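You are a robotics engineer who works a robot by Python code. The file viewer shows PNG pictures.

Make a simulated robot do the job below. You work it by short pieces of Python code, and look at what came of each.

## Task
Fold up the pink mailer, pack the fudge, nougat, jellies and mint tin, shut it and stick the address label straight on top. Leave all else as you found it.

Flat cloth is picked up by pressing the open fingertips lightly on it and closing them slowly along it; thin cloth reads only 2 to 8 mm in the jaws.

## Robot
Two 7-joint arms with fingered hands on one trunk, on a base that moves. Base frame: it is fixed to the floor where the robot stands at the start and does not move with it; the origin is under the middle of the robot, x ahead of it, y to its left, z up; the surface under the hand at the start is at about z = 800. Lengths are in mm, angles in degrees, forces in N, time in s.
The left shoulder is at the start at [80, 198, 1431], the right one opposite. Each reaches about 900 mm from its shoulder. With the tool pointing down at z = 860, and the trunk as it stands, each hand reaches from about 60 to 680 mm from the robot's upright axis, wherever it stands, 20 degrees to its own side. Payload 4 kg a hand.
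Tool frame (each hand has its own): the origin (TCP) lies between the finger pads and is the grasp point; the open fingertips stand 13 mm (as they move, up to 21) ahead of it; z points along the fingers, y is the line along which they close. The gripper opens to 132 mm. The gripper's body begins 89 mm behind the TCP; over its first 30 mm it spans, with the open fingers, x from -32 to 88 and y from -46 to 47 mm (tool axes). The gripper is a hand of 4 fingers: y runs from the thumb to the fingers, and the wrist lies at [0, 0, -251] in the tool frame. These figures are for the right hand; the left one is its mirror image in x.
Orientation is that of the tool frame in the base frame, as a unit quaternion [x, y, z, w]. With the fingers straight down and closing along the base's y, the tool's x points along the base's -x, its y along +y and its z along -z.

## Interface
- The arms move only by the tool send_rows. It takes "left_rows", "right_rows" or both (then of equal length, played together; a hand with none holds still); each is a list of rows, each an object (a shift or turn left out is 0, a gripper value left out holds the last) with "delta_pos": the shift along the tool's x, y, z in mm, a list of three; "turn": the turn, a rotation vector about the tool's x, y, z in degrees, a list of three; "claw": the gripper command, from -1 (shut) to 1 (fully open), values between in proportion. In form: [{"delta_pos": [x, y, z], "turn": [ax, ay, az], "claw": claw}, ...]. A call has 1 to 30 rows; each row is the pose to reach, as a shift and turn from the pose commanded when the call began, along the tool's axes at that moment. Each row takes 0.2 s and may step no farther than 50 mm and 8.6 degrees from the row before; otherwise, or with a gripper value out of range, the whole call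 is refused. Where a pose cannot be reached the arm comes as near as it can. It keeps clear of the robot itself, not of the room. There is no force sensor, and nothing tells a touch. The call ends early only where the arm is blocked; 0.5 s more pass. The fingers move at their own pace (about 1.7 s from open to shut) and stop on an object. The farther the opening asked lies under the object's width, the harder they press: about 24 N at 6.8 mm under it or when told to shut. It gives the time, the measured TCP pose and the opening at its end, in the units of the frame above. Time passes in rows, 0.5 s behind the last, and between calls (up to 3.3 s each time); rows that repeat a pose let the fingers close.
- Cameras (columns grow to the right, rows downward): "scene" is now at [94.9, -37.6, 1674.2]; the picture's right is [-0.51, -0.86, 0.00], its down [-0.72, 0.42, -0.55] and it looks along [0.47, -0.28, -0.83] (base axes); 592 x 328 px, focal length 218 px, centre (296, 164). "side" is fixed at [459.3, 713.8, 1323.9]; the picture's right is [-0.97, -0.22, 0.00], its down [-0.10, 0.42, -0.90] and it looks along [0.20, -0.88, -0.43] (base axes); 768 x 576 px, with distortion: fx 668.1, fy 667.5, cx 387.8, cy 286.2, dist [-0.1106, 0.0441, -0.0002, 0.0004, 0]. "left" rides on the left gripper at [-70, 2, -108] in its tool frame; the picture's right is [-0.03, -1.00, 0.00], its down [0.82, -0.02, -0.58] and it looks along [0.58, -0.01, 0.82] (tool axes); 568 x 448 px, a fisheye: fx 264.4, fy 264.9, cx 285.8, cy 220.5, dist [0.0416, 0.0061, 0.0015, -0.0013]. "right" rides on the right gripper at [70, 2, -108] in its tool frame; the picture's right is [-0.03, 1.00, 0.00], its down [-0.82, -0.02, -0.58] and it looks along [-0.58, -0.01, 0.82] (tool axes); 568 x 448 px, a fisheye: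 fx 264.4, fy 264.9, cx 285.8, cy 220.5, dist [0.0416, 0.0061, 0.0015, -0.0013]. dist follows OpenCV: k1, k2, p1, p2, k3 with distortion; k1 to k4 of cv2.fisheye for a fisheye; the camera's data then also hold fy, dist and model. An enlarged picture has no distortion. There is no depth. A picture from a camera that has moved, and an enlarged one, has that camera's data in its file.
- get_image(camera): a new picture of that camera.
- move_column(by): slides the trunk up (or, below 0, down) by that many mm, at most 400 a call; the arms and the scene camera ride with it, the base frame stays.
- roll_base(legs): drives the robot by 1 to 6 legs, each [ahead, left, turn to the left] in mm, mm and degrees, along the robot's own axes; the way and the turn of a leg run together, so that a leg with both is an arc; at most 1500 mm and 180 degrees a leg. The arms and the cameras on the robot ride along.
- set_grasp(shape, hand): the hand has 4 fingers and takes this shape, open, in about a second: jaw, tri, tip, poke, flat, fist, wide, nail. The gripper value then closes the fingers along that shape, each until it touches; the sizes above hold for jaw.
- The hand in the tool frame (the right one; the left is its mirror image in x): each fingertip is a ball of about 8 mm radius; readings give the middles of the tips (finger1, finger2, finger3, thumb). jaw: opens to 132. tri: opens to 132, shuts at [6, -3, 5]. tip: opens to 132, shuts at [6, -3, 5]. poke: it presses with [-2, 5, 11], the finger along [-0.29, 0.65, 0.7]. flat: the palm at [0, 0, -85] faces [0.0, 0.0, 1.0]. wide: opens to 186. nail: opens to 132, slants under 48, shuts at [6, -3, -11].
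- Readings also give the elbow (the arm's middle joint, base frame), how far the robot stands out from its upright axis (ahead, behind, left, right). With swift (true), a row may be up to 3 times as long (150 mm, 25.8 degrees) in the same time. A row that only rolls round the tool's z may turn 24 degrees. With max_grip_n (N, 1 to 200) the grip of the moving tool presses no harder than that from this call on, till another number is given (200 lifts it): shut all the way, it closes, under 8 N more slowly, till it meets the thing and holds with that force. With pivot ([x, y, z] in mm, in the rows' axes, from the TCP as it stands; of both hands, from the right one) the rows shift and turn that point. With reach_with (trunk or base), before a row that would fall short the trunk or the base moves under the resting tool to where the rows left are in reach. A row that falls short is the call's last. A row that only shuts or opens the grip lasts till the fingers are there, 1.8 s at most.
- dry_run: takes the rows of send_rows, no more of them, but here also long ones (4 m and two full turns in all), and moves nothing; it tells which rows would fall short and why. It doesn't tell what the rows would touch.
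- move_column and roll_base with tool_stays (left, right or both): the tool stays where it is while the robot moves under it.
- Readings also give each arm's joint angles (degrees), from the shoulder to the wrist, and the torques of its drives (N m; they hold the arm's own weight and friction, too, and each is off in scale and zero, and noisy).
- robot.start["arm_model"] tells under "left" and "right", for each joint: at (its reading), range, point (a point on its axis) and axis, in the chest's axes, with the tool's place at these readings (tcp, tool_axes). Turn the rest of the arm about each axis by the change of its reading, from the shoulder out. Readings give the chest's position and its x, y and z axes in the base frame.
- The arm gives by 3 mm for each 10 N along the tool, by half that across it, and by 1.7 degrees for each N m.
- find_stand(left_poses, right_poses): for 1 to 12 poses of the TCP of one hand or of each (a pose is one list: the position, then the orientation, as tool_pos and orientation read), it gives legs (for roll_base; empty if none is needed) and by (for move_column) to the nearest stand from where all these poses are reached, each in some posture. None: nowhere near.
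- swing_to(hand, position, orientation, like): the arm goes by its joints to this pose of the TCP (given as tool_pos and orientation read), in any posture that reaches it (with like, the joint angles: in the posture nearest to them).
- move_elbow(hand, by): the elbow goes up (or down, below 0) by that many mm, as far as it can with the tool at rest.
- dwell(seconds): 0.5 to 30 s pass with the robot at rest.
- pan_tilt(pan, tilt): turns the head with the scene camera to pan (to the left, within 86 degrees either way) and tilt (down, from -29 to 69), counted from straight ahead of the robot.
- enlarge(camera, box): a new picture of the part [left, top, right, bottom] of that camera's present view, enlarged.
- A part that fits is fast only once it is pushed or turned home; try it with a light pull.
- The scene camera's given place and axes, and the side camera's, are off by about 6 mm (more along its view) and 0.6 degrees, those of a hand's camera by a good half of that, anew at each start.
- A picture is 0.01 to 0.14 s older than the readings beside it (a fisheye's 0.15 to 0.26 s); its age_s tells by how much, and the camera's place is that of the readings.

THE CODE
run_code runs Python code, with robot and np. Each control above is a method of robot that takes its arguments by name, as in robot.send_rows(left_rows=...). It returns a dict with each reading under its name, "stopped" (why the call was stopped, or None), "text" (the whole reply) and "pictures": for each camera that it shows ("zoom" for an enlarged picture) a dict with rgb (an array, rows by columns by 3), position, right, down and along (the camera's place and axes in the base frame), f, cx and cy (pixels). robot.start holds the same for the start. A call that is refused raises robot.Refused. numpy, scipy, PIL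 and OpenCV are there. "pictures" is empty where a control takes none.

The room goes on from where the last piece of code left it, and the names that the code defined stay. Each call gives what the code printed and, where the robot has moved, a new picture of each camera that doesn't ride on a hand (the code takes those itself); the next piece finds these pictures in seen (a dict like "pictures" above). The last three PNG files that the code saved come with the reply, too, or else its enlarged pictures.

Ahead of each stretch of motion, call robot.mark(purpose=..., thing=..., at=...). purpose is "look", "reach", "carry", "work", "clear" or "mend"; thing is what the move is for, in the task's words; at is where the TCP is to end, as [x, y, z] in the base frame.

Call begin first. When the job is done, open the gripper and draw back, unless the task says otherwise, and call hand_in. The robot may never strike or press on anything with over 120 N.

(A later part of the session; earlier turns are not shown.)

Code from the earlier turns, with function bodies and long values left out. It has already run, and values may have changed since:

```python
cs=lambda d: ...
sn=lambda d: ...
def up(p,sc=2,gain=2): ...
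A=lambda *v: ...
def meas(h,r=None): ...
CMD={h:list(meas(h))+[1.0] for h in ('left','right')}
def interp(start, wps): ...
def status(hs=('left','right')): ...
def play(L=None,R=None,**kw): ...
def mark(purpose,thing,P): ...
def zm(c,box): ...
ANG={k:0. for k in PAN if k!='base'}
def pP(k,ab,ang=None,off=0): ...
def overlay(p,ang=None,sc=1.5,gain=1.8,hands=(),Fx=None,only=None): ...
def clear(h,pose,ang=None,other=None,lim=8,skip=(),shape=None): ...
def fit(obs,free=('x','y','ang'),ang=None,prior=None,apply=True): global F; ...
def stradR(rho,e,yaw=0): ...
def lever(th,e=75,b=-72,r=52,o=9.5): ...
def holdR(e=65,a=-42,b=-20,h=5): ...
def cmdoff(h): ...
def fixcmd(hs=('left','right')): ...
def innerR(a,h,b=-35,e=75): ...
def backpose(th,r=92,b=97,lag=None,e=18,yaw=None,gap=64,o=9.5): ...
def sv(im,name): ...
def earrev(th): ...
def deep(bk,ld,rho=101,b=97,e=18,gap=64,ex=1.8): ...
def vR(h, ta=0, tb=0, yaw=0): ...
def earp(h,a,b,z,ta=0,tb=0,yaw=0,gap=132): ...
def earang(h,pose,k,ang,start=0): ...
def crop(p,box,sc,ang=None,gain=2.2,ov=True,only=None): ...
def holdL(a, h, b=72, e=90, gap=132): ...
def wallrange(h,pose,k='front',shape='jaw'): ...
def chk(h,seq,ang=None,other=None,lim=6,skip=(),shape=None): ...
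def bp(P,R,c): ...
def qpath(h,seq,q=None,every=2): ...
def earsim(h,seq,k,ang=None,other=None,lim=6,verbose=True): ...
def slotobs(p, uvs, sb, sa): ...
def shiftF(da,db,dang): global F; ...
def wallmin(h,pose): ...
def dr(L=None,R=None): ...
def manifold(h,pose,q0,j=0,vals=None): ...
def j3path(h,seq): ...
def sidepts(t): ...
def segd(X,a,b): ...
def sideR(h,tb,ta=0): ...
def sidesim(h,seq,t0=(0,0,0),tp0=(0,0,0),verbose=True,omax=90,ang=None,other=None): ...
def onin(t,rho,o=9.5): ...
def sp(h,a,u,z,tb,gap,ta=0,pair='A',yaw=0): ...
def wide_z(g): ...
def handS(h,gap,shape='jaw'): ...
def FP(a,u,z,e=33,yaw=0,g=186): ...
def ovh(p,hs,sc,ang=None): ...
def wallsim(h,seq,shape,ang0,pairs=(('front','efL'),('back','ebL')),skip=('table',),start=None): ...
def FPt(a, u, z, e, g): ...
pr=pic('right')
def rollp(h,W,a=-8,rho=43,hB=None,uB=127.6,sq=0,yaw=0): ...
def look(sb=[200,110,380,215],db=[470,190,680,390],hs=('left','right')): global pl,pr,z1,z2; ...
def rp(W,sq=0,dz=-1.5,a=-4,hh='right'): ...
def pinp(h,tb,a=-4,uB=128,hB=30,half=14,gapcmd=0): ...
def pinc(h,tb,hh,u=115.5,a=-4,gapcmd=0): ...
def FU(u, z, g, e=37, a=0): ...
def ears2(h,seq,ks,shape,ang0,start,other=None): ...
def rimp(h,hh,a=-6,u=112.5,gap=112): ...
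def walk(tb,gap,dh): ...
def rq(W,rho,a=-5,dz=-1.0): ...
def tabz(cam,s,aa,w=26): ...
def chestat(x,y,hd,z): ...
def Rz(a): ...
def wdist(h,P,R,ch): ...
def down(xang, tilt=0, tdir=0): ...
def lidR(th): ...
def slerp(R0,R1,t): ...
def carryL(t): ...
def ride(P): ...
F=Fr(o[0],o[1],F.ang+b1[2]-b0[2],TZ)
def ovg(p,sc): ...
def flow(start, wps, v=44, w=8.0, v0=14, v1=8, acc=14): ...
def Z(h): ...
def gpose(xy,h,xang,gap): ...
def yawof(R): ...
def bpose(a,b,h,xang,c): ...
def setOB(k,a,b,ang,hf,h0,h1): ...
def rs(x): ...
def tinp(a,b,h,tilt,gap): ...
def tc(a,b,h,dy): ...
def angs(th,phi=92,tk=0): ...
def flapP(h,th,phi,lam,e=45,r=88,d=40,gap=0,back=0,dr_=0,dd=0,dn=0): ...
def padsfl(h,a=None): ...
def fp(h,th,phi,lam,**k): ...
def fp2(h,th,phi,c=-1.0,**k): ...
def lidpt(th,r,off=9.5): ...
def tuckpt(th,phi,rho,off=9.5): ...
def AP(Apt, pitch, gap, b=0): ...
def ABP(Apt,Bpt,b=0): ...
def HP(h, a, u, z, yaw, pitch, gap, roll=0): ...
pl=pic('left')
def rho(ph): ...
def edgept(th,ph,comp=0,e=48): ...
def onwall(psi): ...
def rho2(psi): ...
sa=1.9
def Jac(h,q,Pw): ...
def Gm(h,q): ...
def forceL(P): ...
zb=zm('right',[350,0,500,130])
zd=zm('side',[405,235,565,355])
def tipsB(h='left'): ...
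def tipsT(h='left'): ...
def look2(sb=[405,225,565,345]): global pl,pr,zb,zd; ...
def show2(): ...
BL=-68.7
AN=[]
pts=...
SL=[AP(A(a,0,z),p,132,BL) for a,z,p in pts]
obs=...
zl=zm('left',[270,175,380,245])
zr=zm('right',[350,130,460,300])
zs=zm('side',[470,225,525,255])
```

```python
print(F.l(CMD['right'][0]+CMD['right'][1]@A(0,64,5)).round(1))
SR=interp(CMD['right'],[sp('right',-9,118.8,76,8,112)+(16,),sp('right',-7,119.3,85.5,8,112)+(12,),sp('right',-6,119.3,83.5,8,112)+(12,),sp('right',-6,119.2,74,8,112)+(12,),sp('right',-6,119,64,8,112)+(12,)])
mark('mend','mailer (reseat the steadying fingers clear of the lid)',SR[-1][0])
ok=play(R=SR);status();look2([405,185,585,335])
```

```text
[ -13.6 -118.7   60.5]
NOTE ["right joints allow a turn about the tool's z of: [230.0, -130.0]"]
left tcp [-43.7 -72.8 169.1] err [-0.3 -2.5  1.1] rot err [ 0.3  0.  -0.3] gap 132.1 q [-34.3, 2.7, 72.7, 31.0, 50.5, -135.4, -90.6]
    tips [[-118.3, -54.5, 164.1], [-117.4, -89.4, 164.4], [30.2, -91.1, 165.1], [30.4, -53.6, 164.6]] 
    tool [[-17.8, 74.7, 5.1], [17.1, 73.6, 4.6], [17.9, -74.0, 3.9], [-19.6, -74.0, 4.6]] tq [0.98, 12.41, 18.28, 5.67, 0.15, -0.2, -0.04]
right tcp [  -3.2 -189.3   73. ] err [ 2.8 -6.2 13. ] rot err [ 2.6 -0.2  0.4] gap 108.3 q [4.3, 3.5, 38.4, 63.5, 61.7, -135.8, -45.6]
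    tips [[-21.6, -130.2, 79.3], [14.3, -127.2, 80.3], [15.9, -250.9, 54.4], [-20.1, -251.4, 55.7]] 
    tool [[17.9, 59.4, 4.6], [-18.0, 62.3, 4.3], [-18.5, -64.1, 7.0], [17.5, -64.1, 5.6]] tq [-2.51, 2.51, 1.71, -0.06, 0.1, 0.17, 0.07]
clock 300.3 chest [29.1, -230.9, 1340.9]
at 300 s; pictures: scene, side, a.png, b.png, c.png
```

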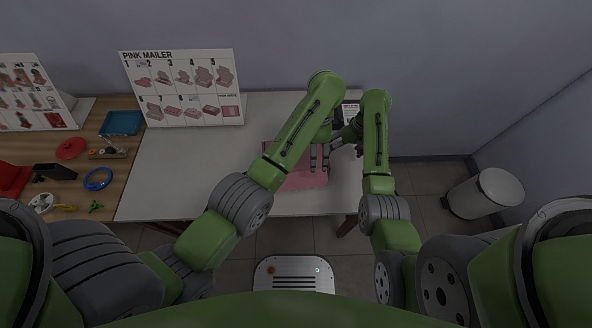

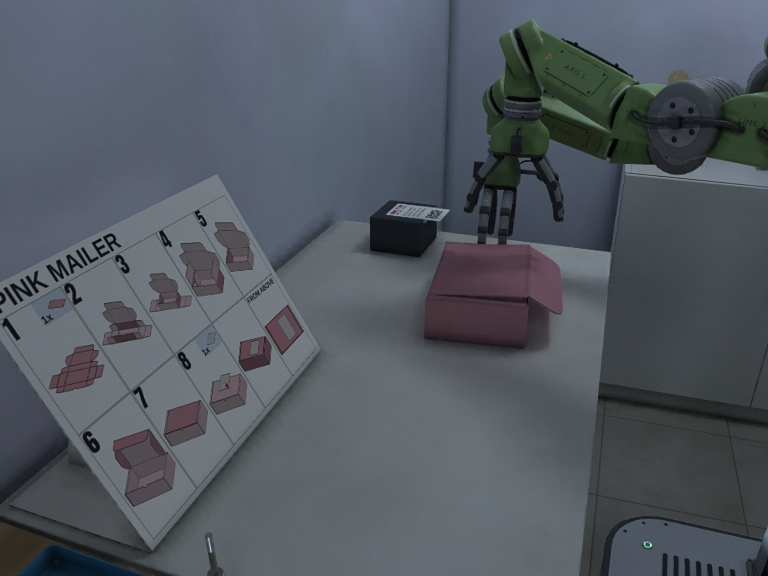

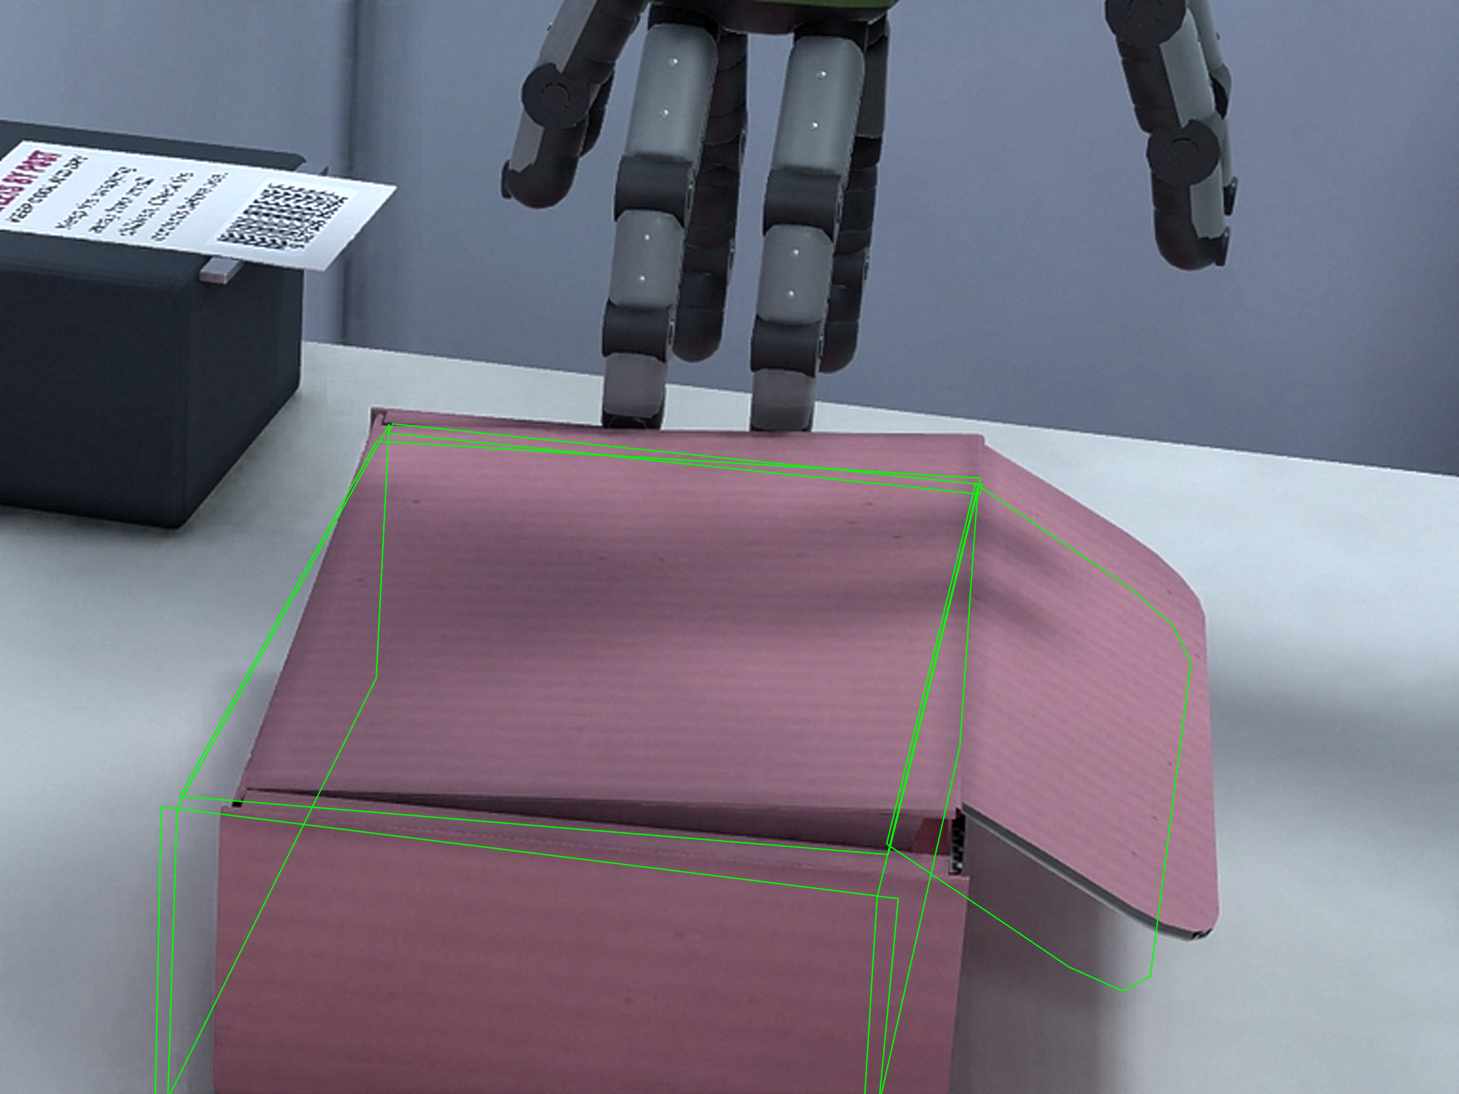

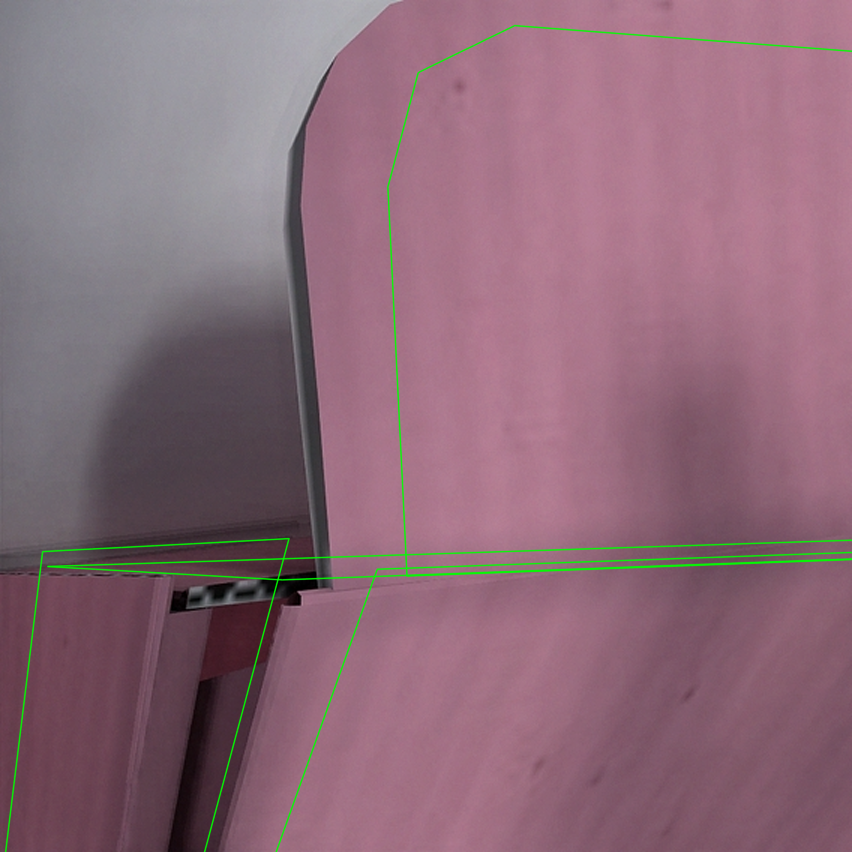

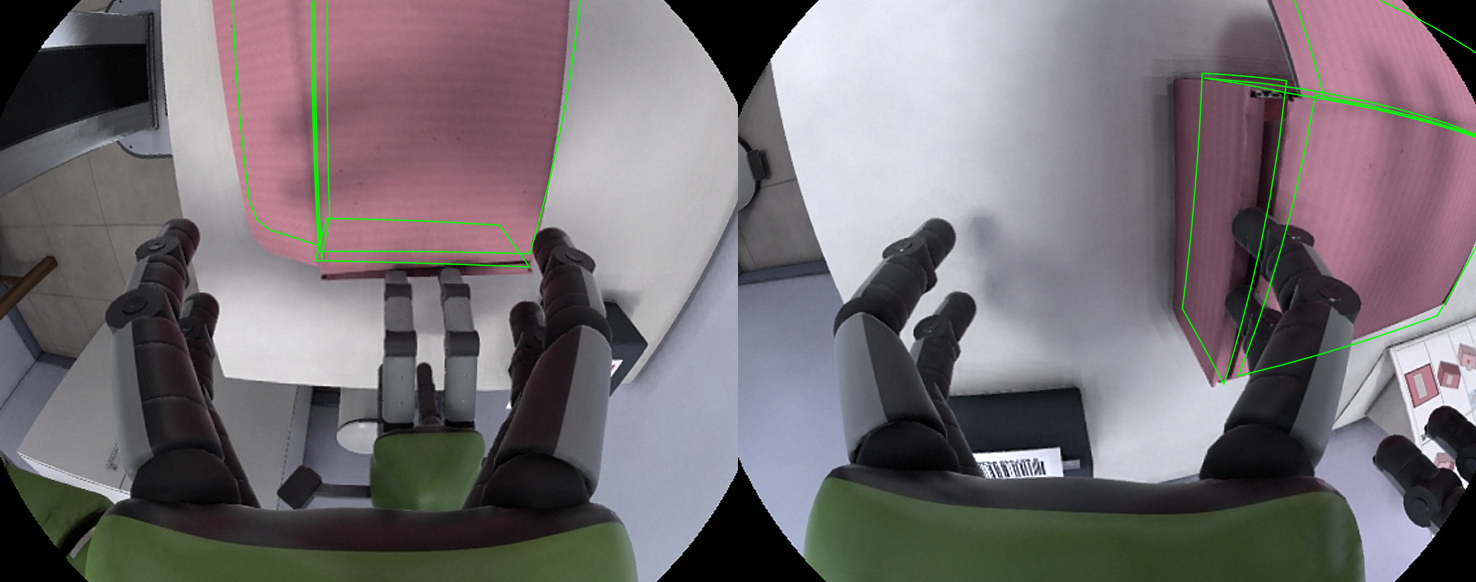

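```python
obs=[(zd,A(221,808)/sa,'outL',(77.5,189.5),3),(zd,A(969,878)/sa,'outL',(-77.5,189.5),3),
(zd,A(370,408)/sa,'outR',(77.5,-189.5),3),(zd,A(956,872)/sa,'front',(-147,115),1.5),(zd,A(237,803)/sa,'back',(147.5,115),1.5),
(zd,A(963,805)/sa,'tuck',(297.5,102),3),(zd,A(984,436)/sa,'lid',(297.5,-106.5),3),(zd,A(1219,915)/sa,'tuck',(362,83),3),(zd,A(1205,618)/sa,'tuck',(362,-83),3),
(zb,A(331,589)/1.5,'tuck',(297.5,-102),3),(zb,A(186,586)/1.5,'front',(-147,-115),3),(zb,A(171,576)/1.5,'outR',(-77.5,-189.5),0),(pr,(A(1175,78)-A(738,0))/1.3,'outR',(-77.5,-118),3),(pr,(A(1174,311)-A(738,0))/1.3,'outR',(77.5,-118),3),
(pl,A(322,279)/1.3,'outR',(-77.5,-189.5),3),(pl,A(532,271)/1.3,'outR',(77.5,-189.5),3)]
fit(obs,free=('x','y','ang','back','front','lid','tuck'))
print('theta',ANG['lid']+ANG['back']-90, pP('tuck',[(362,0),(297.5,0)],off=1.5).round(1),pP('front',[(-147,0)],off=3).round(1),pP('lid',[(147.5,0)],off=1.5).round(1))
print(tipsB('right').round(1))
zl=zm('left',[240,175,420,265]);sv(up(zl,2.2,1.8),'a.png')
zr=zm('right',[320,40,460,300]);sv(np.hstack([up(zr,1.6,2.6),overlay(zr,sc=1.6,gain=2.6,only=['outR','rimR','lid','front'])]),'b.png')
zs=zm('side',[405,225,585,365]);sv(overlay(zs,sc=1.9,only=['outL','lid','tuck','front','back']),'c.png')
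```

```text
{'x': 535.7, 'y': -306.5, 'ang': 1.0, 'back': 91.0, 'front': 91.4, 'lid': 85.8, 'tuck': 32.3} resid mm [1.2 0.9 0.4 0.8 0.9 0.3 1.9 1.6 1.3 1.  0.1 1.8 1.7 1.9 1.5 2.4]
theta 86.73686082993152 [[-130.9    0.    49.7]
 [ -74.5    0.    81. ]] [[-76.3   0.   72. ]] [[75.3  0.  72.5]]
[[ -25.2 -120.    79.3]
 [  10.8 -119.5   80.3]
 [   3.7 -243.    54.4]
 [ -32.3 -241.    55.7]]
at 300 s; pictures: a.png, b.png, c.png
```

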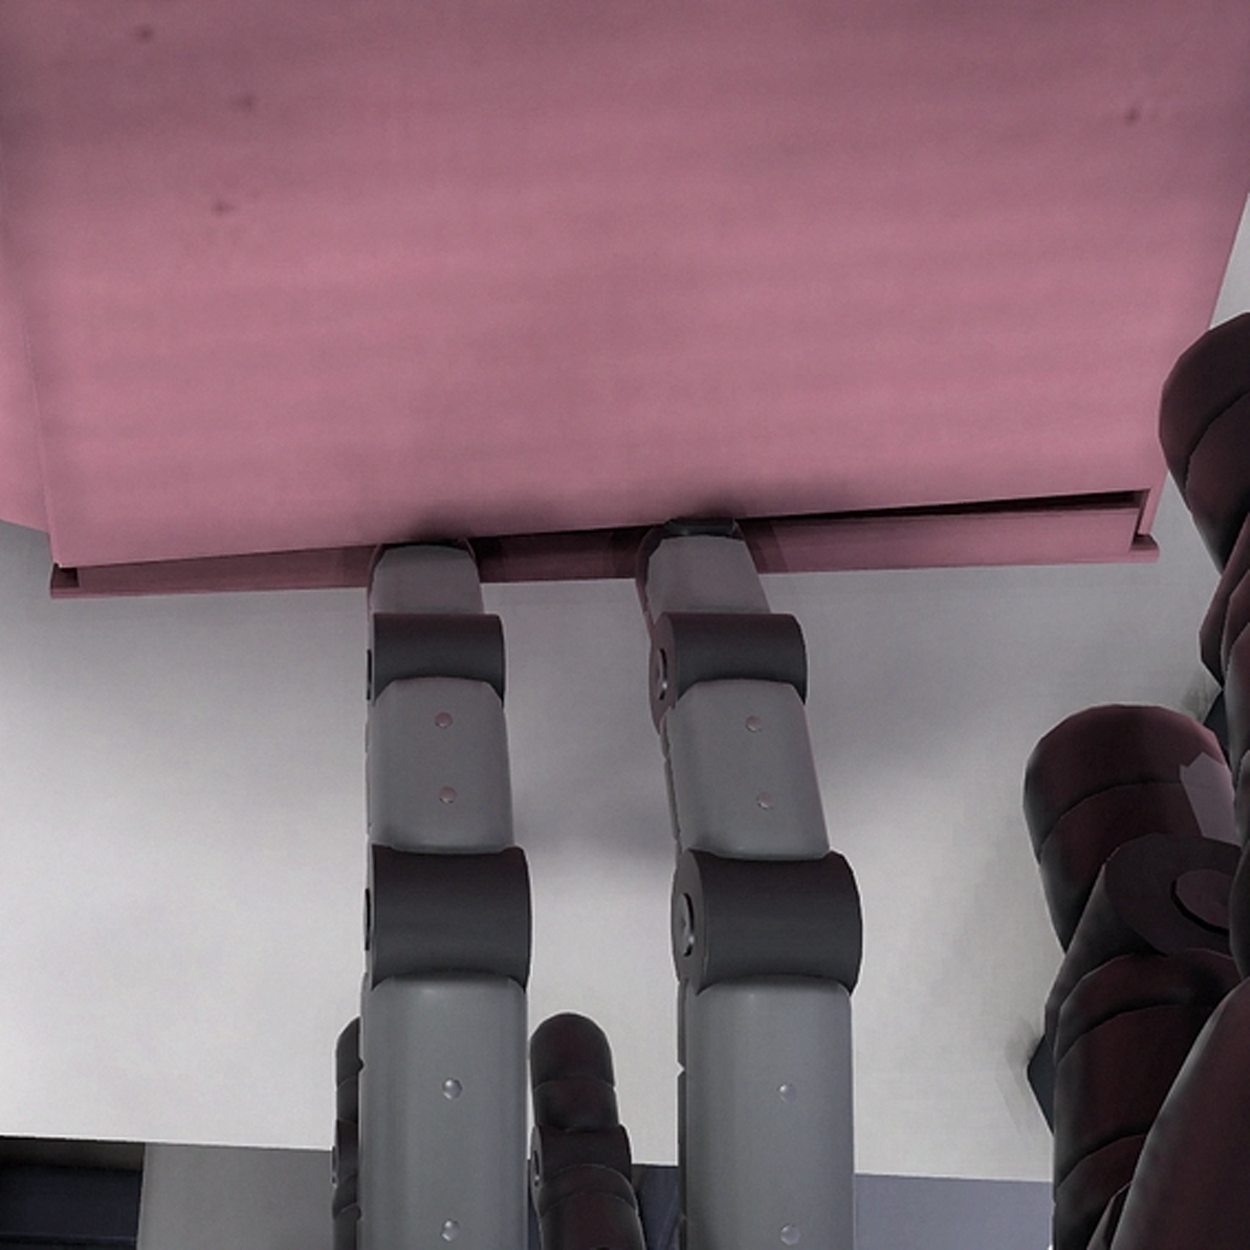

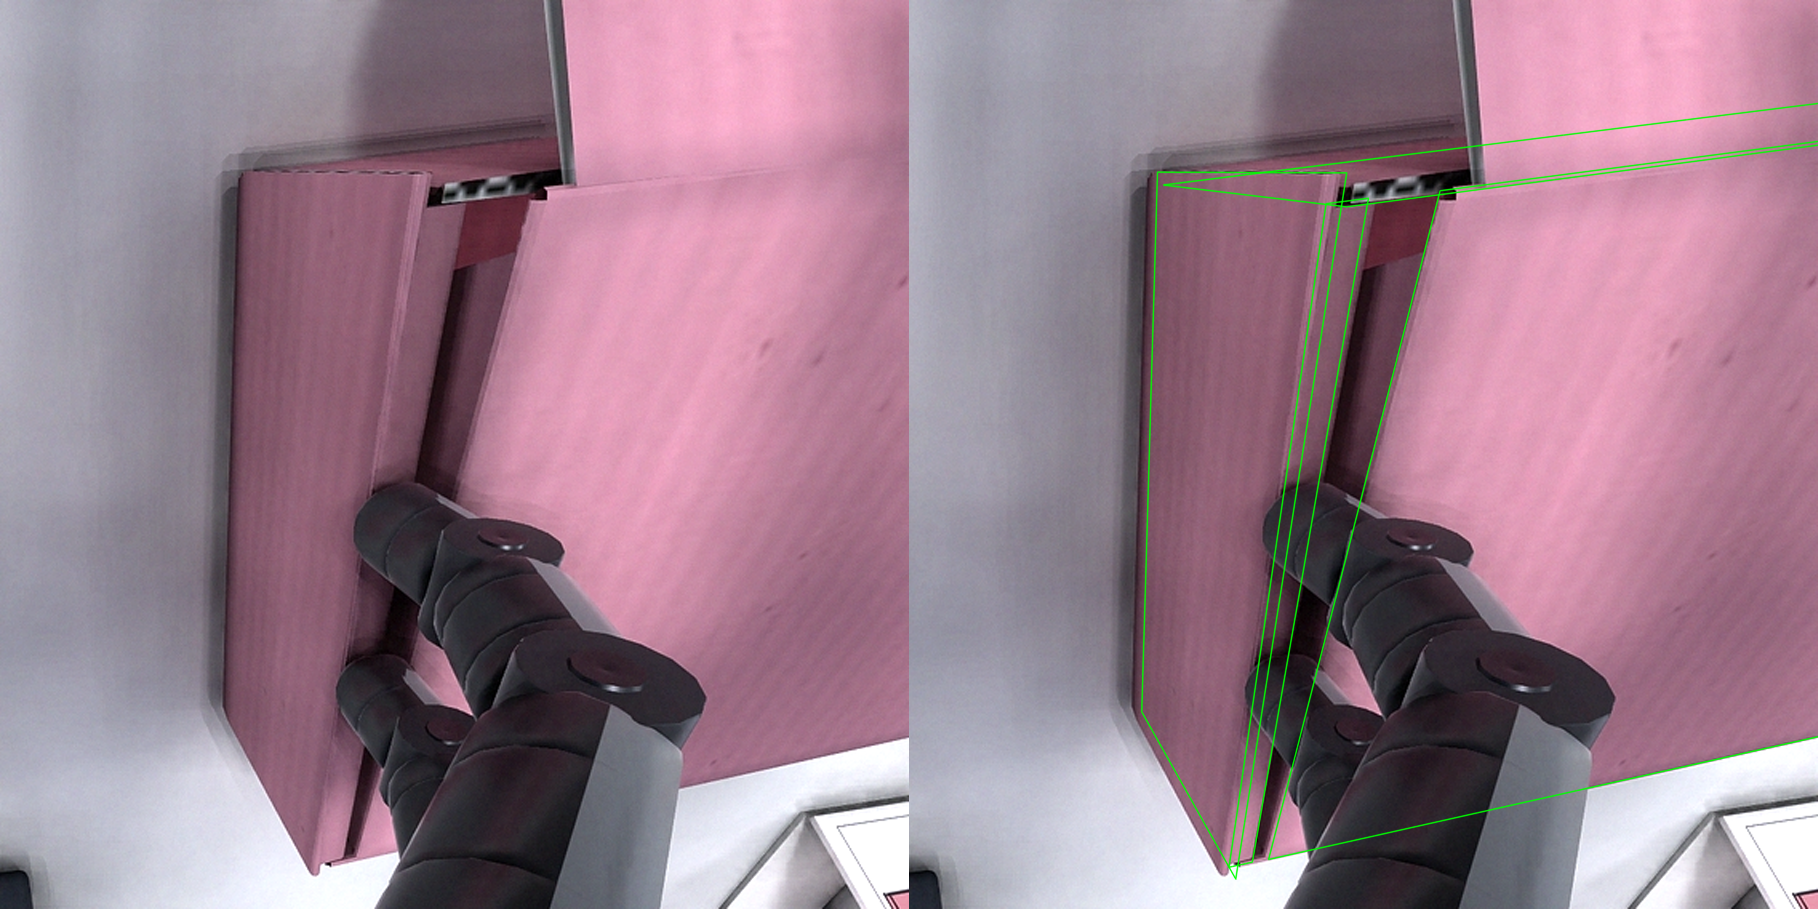

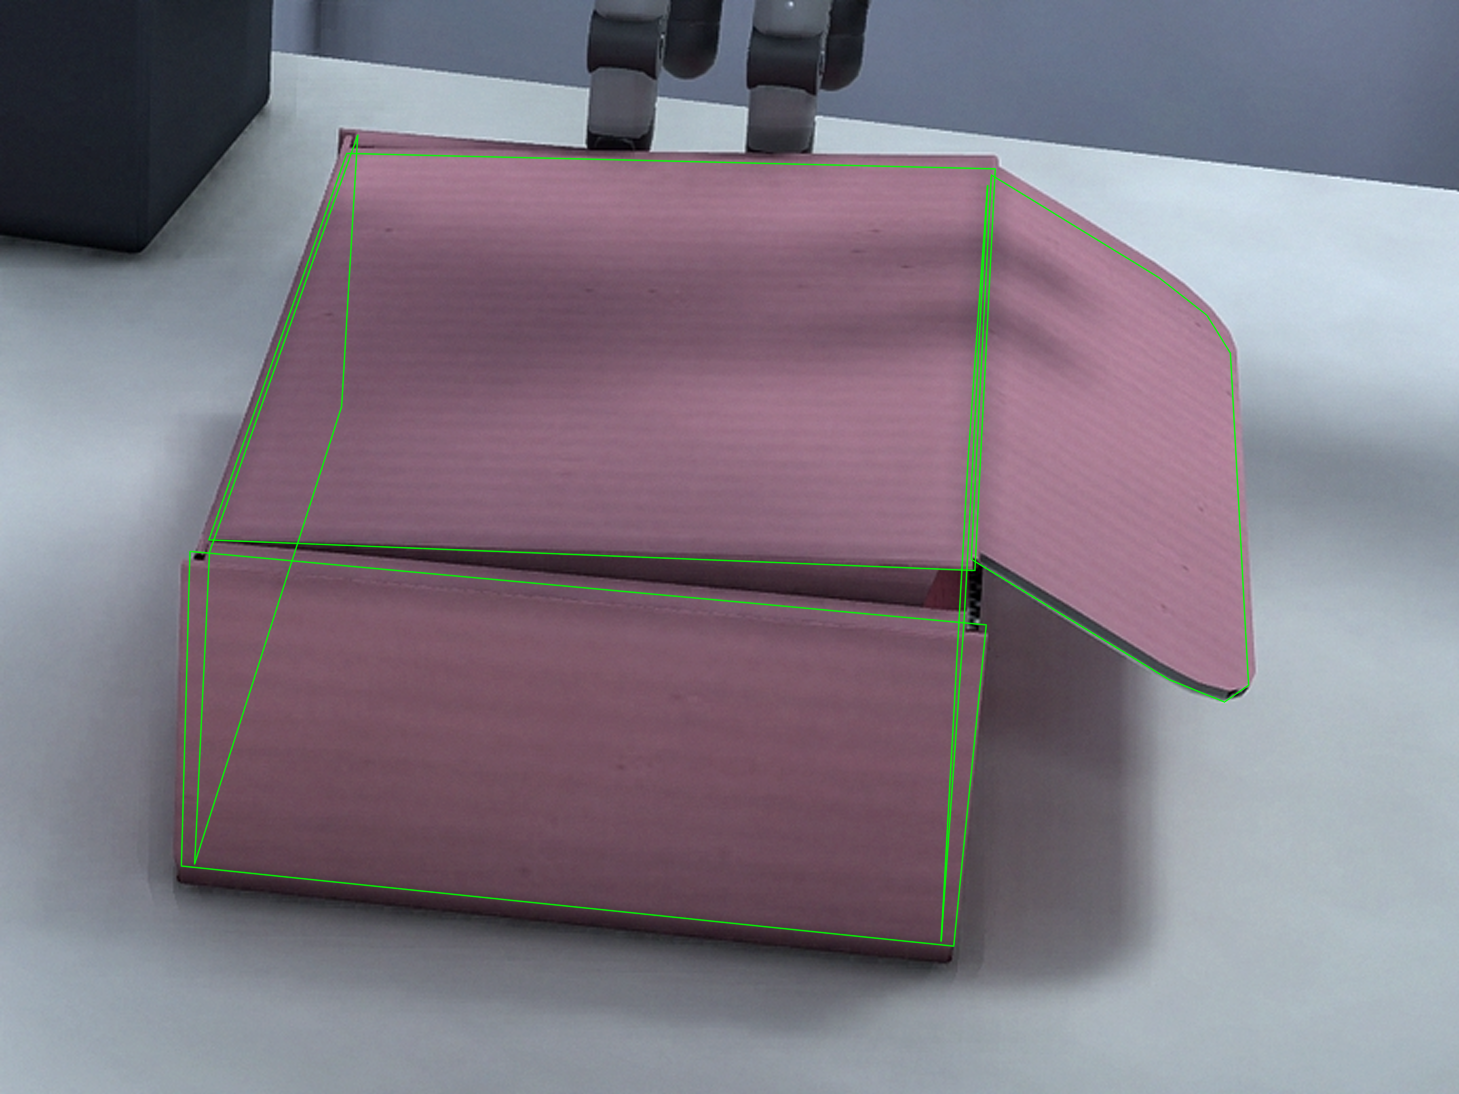

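```python
BL=-62
def linkpt(th,ph,pit,comp,d=6):
    e=tuckpt(th,ph,64.5,off=1.5);lam=pit-10;u=lidpt(th,0,off=0)-e;u/=np.linalg.norm(u)
    return e+8*A(-cs(lam),0,-sn(lam))+d*A(sn(lam),0,-cs(lam))+comp*u
b0=ANG['back']
c0=linkpt(86.7,32.3,27,0);print(c0)
S1=flow(CMD['left'],[AP(A(-137,0,120),10,132,-67),AP(A(-146,0,75),20,132,-63),AP(c0+A(-8,0,3),26,132,BL),AP(c0+A(-1,0,-0.3),27,132,BL)],v=34,v0=14,v1=4,acc=9)
S2=[];AN=[]
for th,ph,bk,pit,cp in [(86.3,32.5,90.5,27,3),(84.8,33.5,89.5,27,5.5),(81.5,36,88,26,6.5),(76.5,40,87,24,7),(70.5,46,86,21.5,7.5),(64.5,54,86,18.5,8),(59.5,64,86,16,8),(56.5,75,86,14,8),(55.3,86,86,13,8),(54.8,95,86,12.5,8),(54.5,102,86,12,8)]:
    ANG['back']=bk;B=linkpt(th,ph,pit,cp);S2.append(AP(B,pit,132,BL));AN.append(angs(th,89,ph))
    print(B.round(1),clear('left',S2[-1],AN[-1],other=meas('right')+(CMD['right'][2],),lim=12,skip=('tuck',)))
ANG['back']=b0
chk('left',S1,other=meas('right')+(CMD['right'][2],),lim=7);print([F.l(p[0]+p[1]@A(0,74,5)).round().tolist() for p in S1]);qpath('left',S1+S2);print(dr(S1+S2))
```

```text
[-137.49435038    0.           43.08925605]
[-134.     0.    44.6] {}
[-130.2    0.    49.2] {}
[-126.8    0.    58.4] {}
[-123.3    0.    72. ] {}
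[-117.5    0.    86.6] {}
[-110.5    0.    98.9] {}
[-101.9    0.   105.5] {}
[-92.7   0.  105.1] {}
[-83.2   0.  100.2] {}
[-74.7   0.   95.9] {}
[-67.7   0.   93.1] {'lid': (8.5, '+p')}
4 [-81. -62.  83.] {'tuck': (6.7, '+tip')}
5 [-75. -62.  81.] {'tuck': (0.9, '+d')}
[[-126.0, -60.0, 147.0], [-136.0, -67.0, 123.0], [-144.0, -64.0, 91.0], [-146.0, -63.0, 64.0], [-146.0, -62.0, 47.0], [-138.0, -62.0, 43.0]]
left q min [ -49.  -21.   60.   36.   10. -132. -100.] max [ -35.    3.   73.   57.   46. -103.  -90.] end [ -35.    3.   60.   39.   30. -114. -100.] worst 0.0
every row is in reach
at 300 s; pictures: scene, side
```

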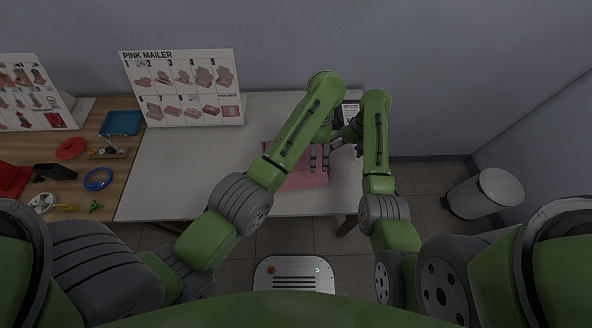

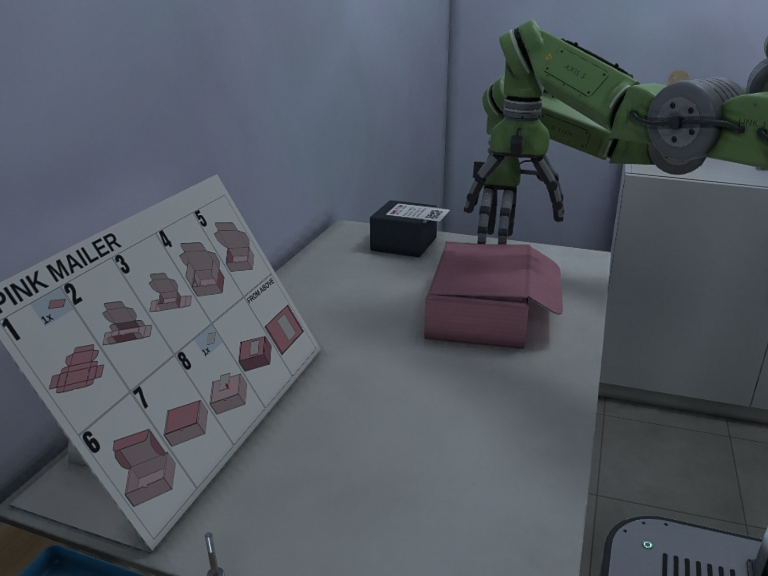

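```python
mark('work','mailer (lift the lid by the tuck flap\'s edge, fold the tuck)',S2[-1][0])
ok=play(S1+S2[:5]);status();ANG.update(AN[4]);forceL(F.w(A(-118,-62,95)));tipsT();look2([405,195,585,345])
```

```text
NOTE ["left joints allow a turn about the tool's z of: [80.0, -270.0]"]
left tcp [-52.9 -61.9 117.2] err [-2.4  0.1 -1.2] rot err [ 0.1 -0.1 -0.4] gap 131.6 q [-44.0, -14.4, 66.0, 54.3, 20.1, -112.9, -93.3]
    tips [[-120.3, -43.6, 85.0], [-119.7, -78.5, 85.8], [17.3, -80.3, 140.8], [18.3, -42.9, 138.9]] 
    tool [[-17.8, 74.7, 5.1], [17.1, 73.6, 4.6], [17.9, -74.0, 3.9], [-19.5, -74.0, 6.0]] tq [2.43, 11.75, 19.31, 6.13, -0.63, 0.19, 0.07]
right tcp [ -10.7 -176.5   72.8] err [ 2.6 -2.6 12.8] rot err [ 2.7 -0.4  0.3] gap 112.6 q [4.2, 3.6, 38.7, 63.1, 62.2, -136.0, -45.0]
    tips [[-24.7, -111.3, 79.4], [11.3, -112.2, 79.3], [3.8, -239.2, 54.1], [-32.1, -237.2, 55.3]] 
    tool [[18.1, 64.3, 5.3], [-17.9, 65.6, 5.8], [-18.5, -64.1, 7.0], [17.5, -64.1, 5.6]] tq [-1.43, 2.31, 1.16, -0.16, -1.51, -0.57, 0.01]
clock 303.2 chest [28.4, -228.9, 1340.4]
L force on box [ 5.5 -1.   0.1] res [-1.08 -0.6  -0.85  0.39 -0.49  0.04  0.02]
rho,b,off [[70.7, -43.6, -6.5], [69.8, -78.5, -6.1]]
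at 303 s; pictures: scene, side, a.png, b.png, c.png
```

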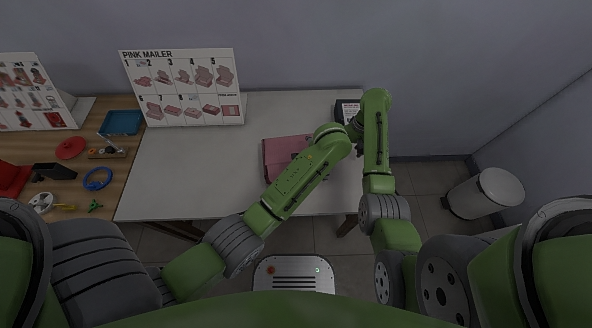

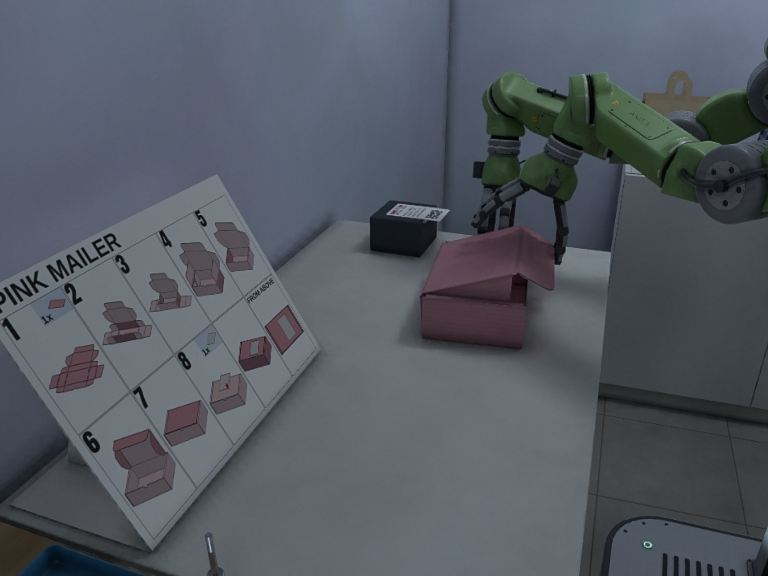

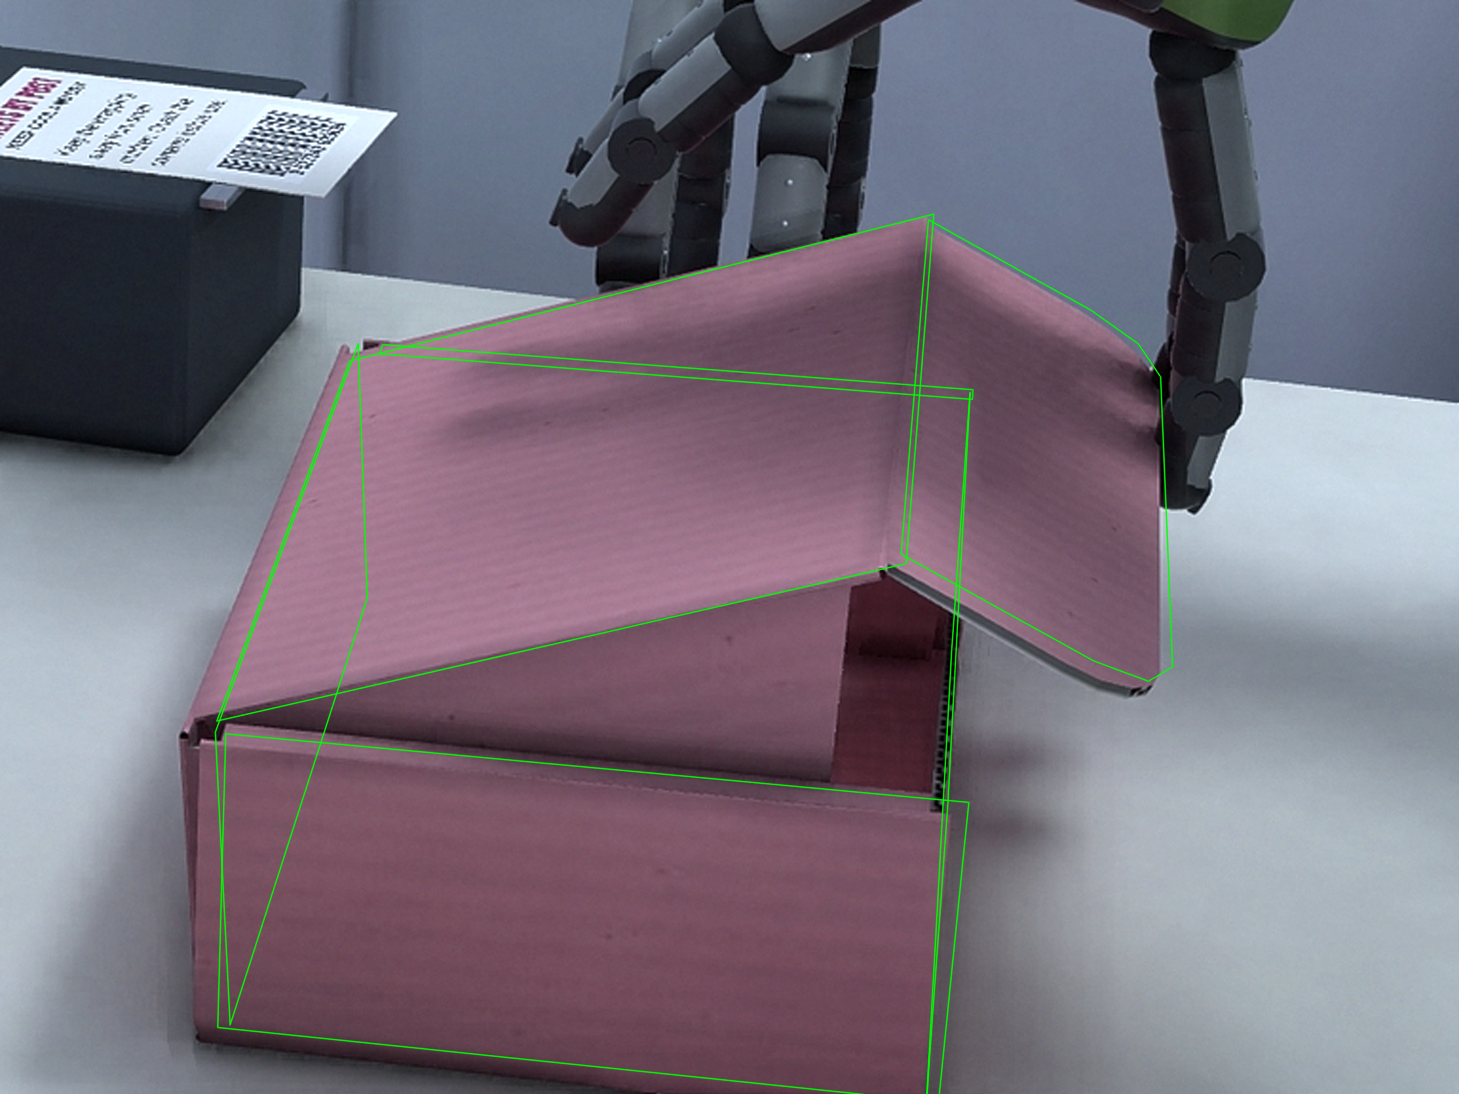

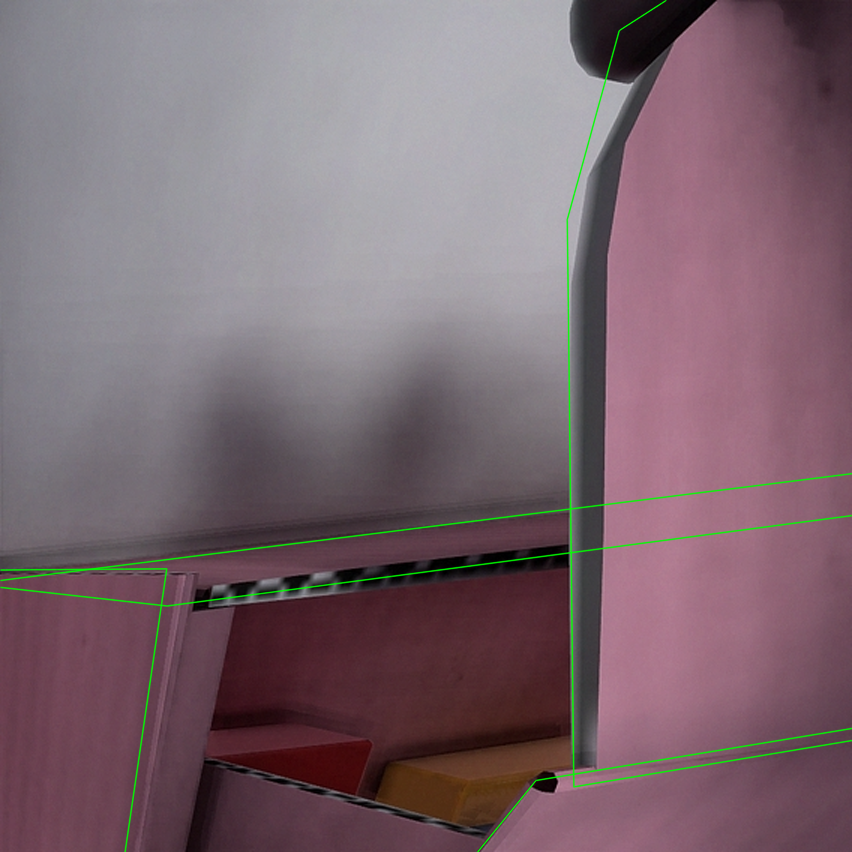

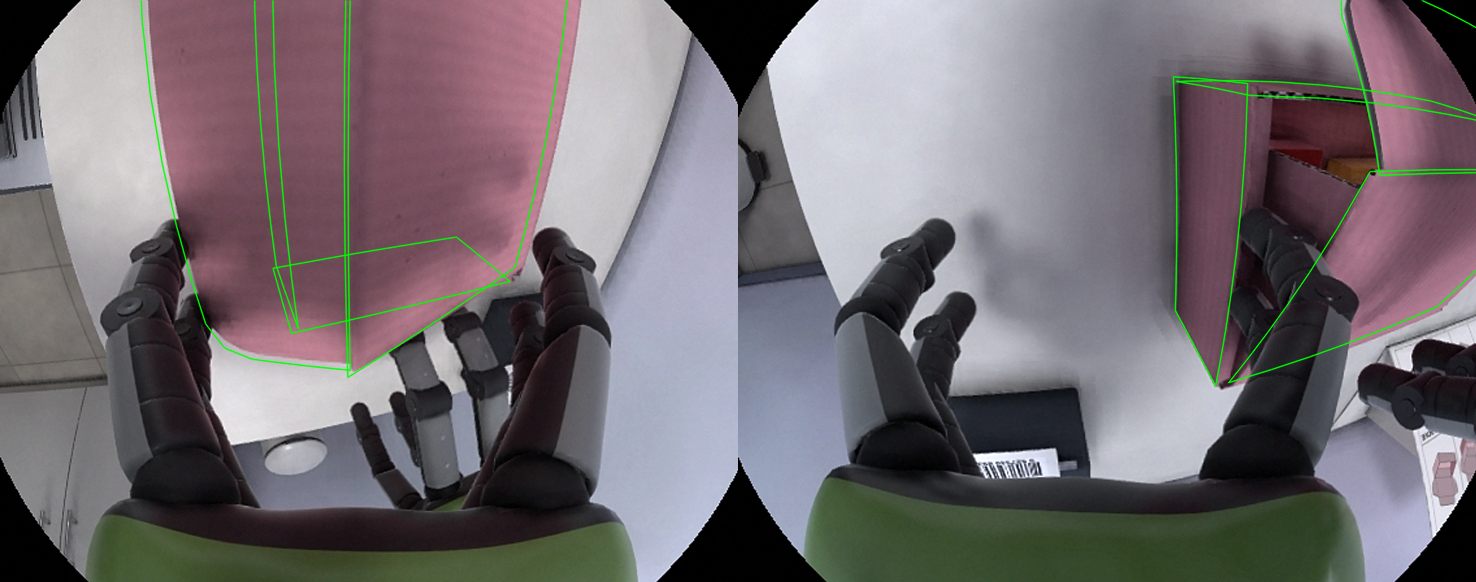

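```python
obs=[(zd,A(200,742)/sa,'outL',(77.5,189.5),3),(zd,A(948,815)/sa,'outL',(-77.5,189.5),3),(zd,A(197,1040)/sa,'outL',(77.5,118),3),
(zd,A(363,340)/sa,'outR',(77.5,-189.5),3),(zd,A(937,808)/sa,'front',(-147,115),1.5),(zd,A(185,737)/sa,'back',(147.5,115),1.5),(zd,A(345,349)/sa,'back',(147.5,-115),1.5),
(zd,A(888,566)/sa,'tuck',(297.5,102),3),(zd,A(928,217)/sa,'lid',(297.5,-106.5),3),(zd,A(1161,672)/sa,'tuck',(362,83),3),
(zb,A(596,768)/1.5,'tuck',(297.5,-102),3),(zb,A(210,587)/1.5,'front',(-147,-115),3),(zb,A(198,574)/1.5,'outR',(-77.5,-189.5),0),(pr,(A(1176,79)-A(738,0))/1.3,'outR',(-77.5,-118),3),(pr,(A(1175,311)-A(738,0))/1.3,'outR',(77.5,-118),3),
(pl,A(349,373)/1.3,'lid',(297.5,-106.5),3)]
fit(obs,free=('x','y','ang','back','front','lid','tuck'))
def rep(): print('theta',round(ANG['lid']+ANG['back']-90,1),'tip,hinge',pP('tuck',[(362,0),(297.5,0)],off=1.5).round(1).tolist(),'front in',pP('front',[(-147,0)],off=0).round(1),'lid hinge',pP('lid',[(147.5,0)],off=1.5).round(1))
rep();print(tipsB('right').round(1));tipsT();print(tipsB()[:2].round(1),'cmd',F.l(CMD['left'][0]+CMD['left'][1]@A(0,74,5)).round(1),linkpt(ANG['lid']+ANG['back']-90,ANG['tuck'],21.5,0).round(1));show2()
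```

```text
{'x': 538.2, 'y': -303.2, 'ang': 0.3, 'back': 85.4, 'front': 91.3, 'lid': 76.5, 'tuck': 43.7} resid mm [0.6 0.3 0.7 0.7 0.5 0.5 0.7 0.4 1.3 1.3 1.6 1.7 0.3 0.3 0.9 1.8]
theta 71.9 tip,hinge [[-118.6, 0.0, 91.1], [-60.4, 0.0, 118.9]] front in [[-73.4   0.   71.9]] lid hinge [[82.2  0.  72.3]]
[[ -25.7 -114.9   79.4]
 [  10.3 -115.4   79.3]
 [   4.5 -242.5   54.1]
 [ -31.5 -240.9   55.3]]
rho,b,off [[70.4, -48.5, -3.9], [69.1, -83.4, -3.6]]
[[-122.3  -48.5   85. ]
 [-121.2  -83.4   85.8]] cmd [-119.2  -66.8   86.6] [-125.9    0.    84.9]
at 303 s; pictures: a.png, b.png, c.png
```

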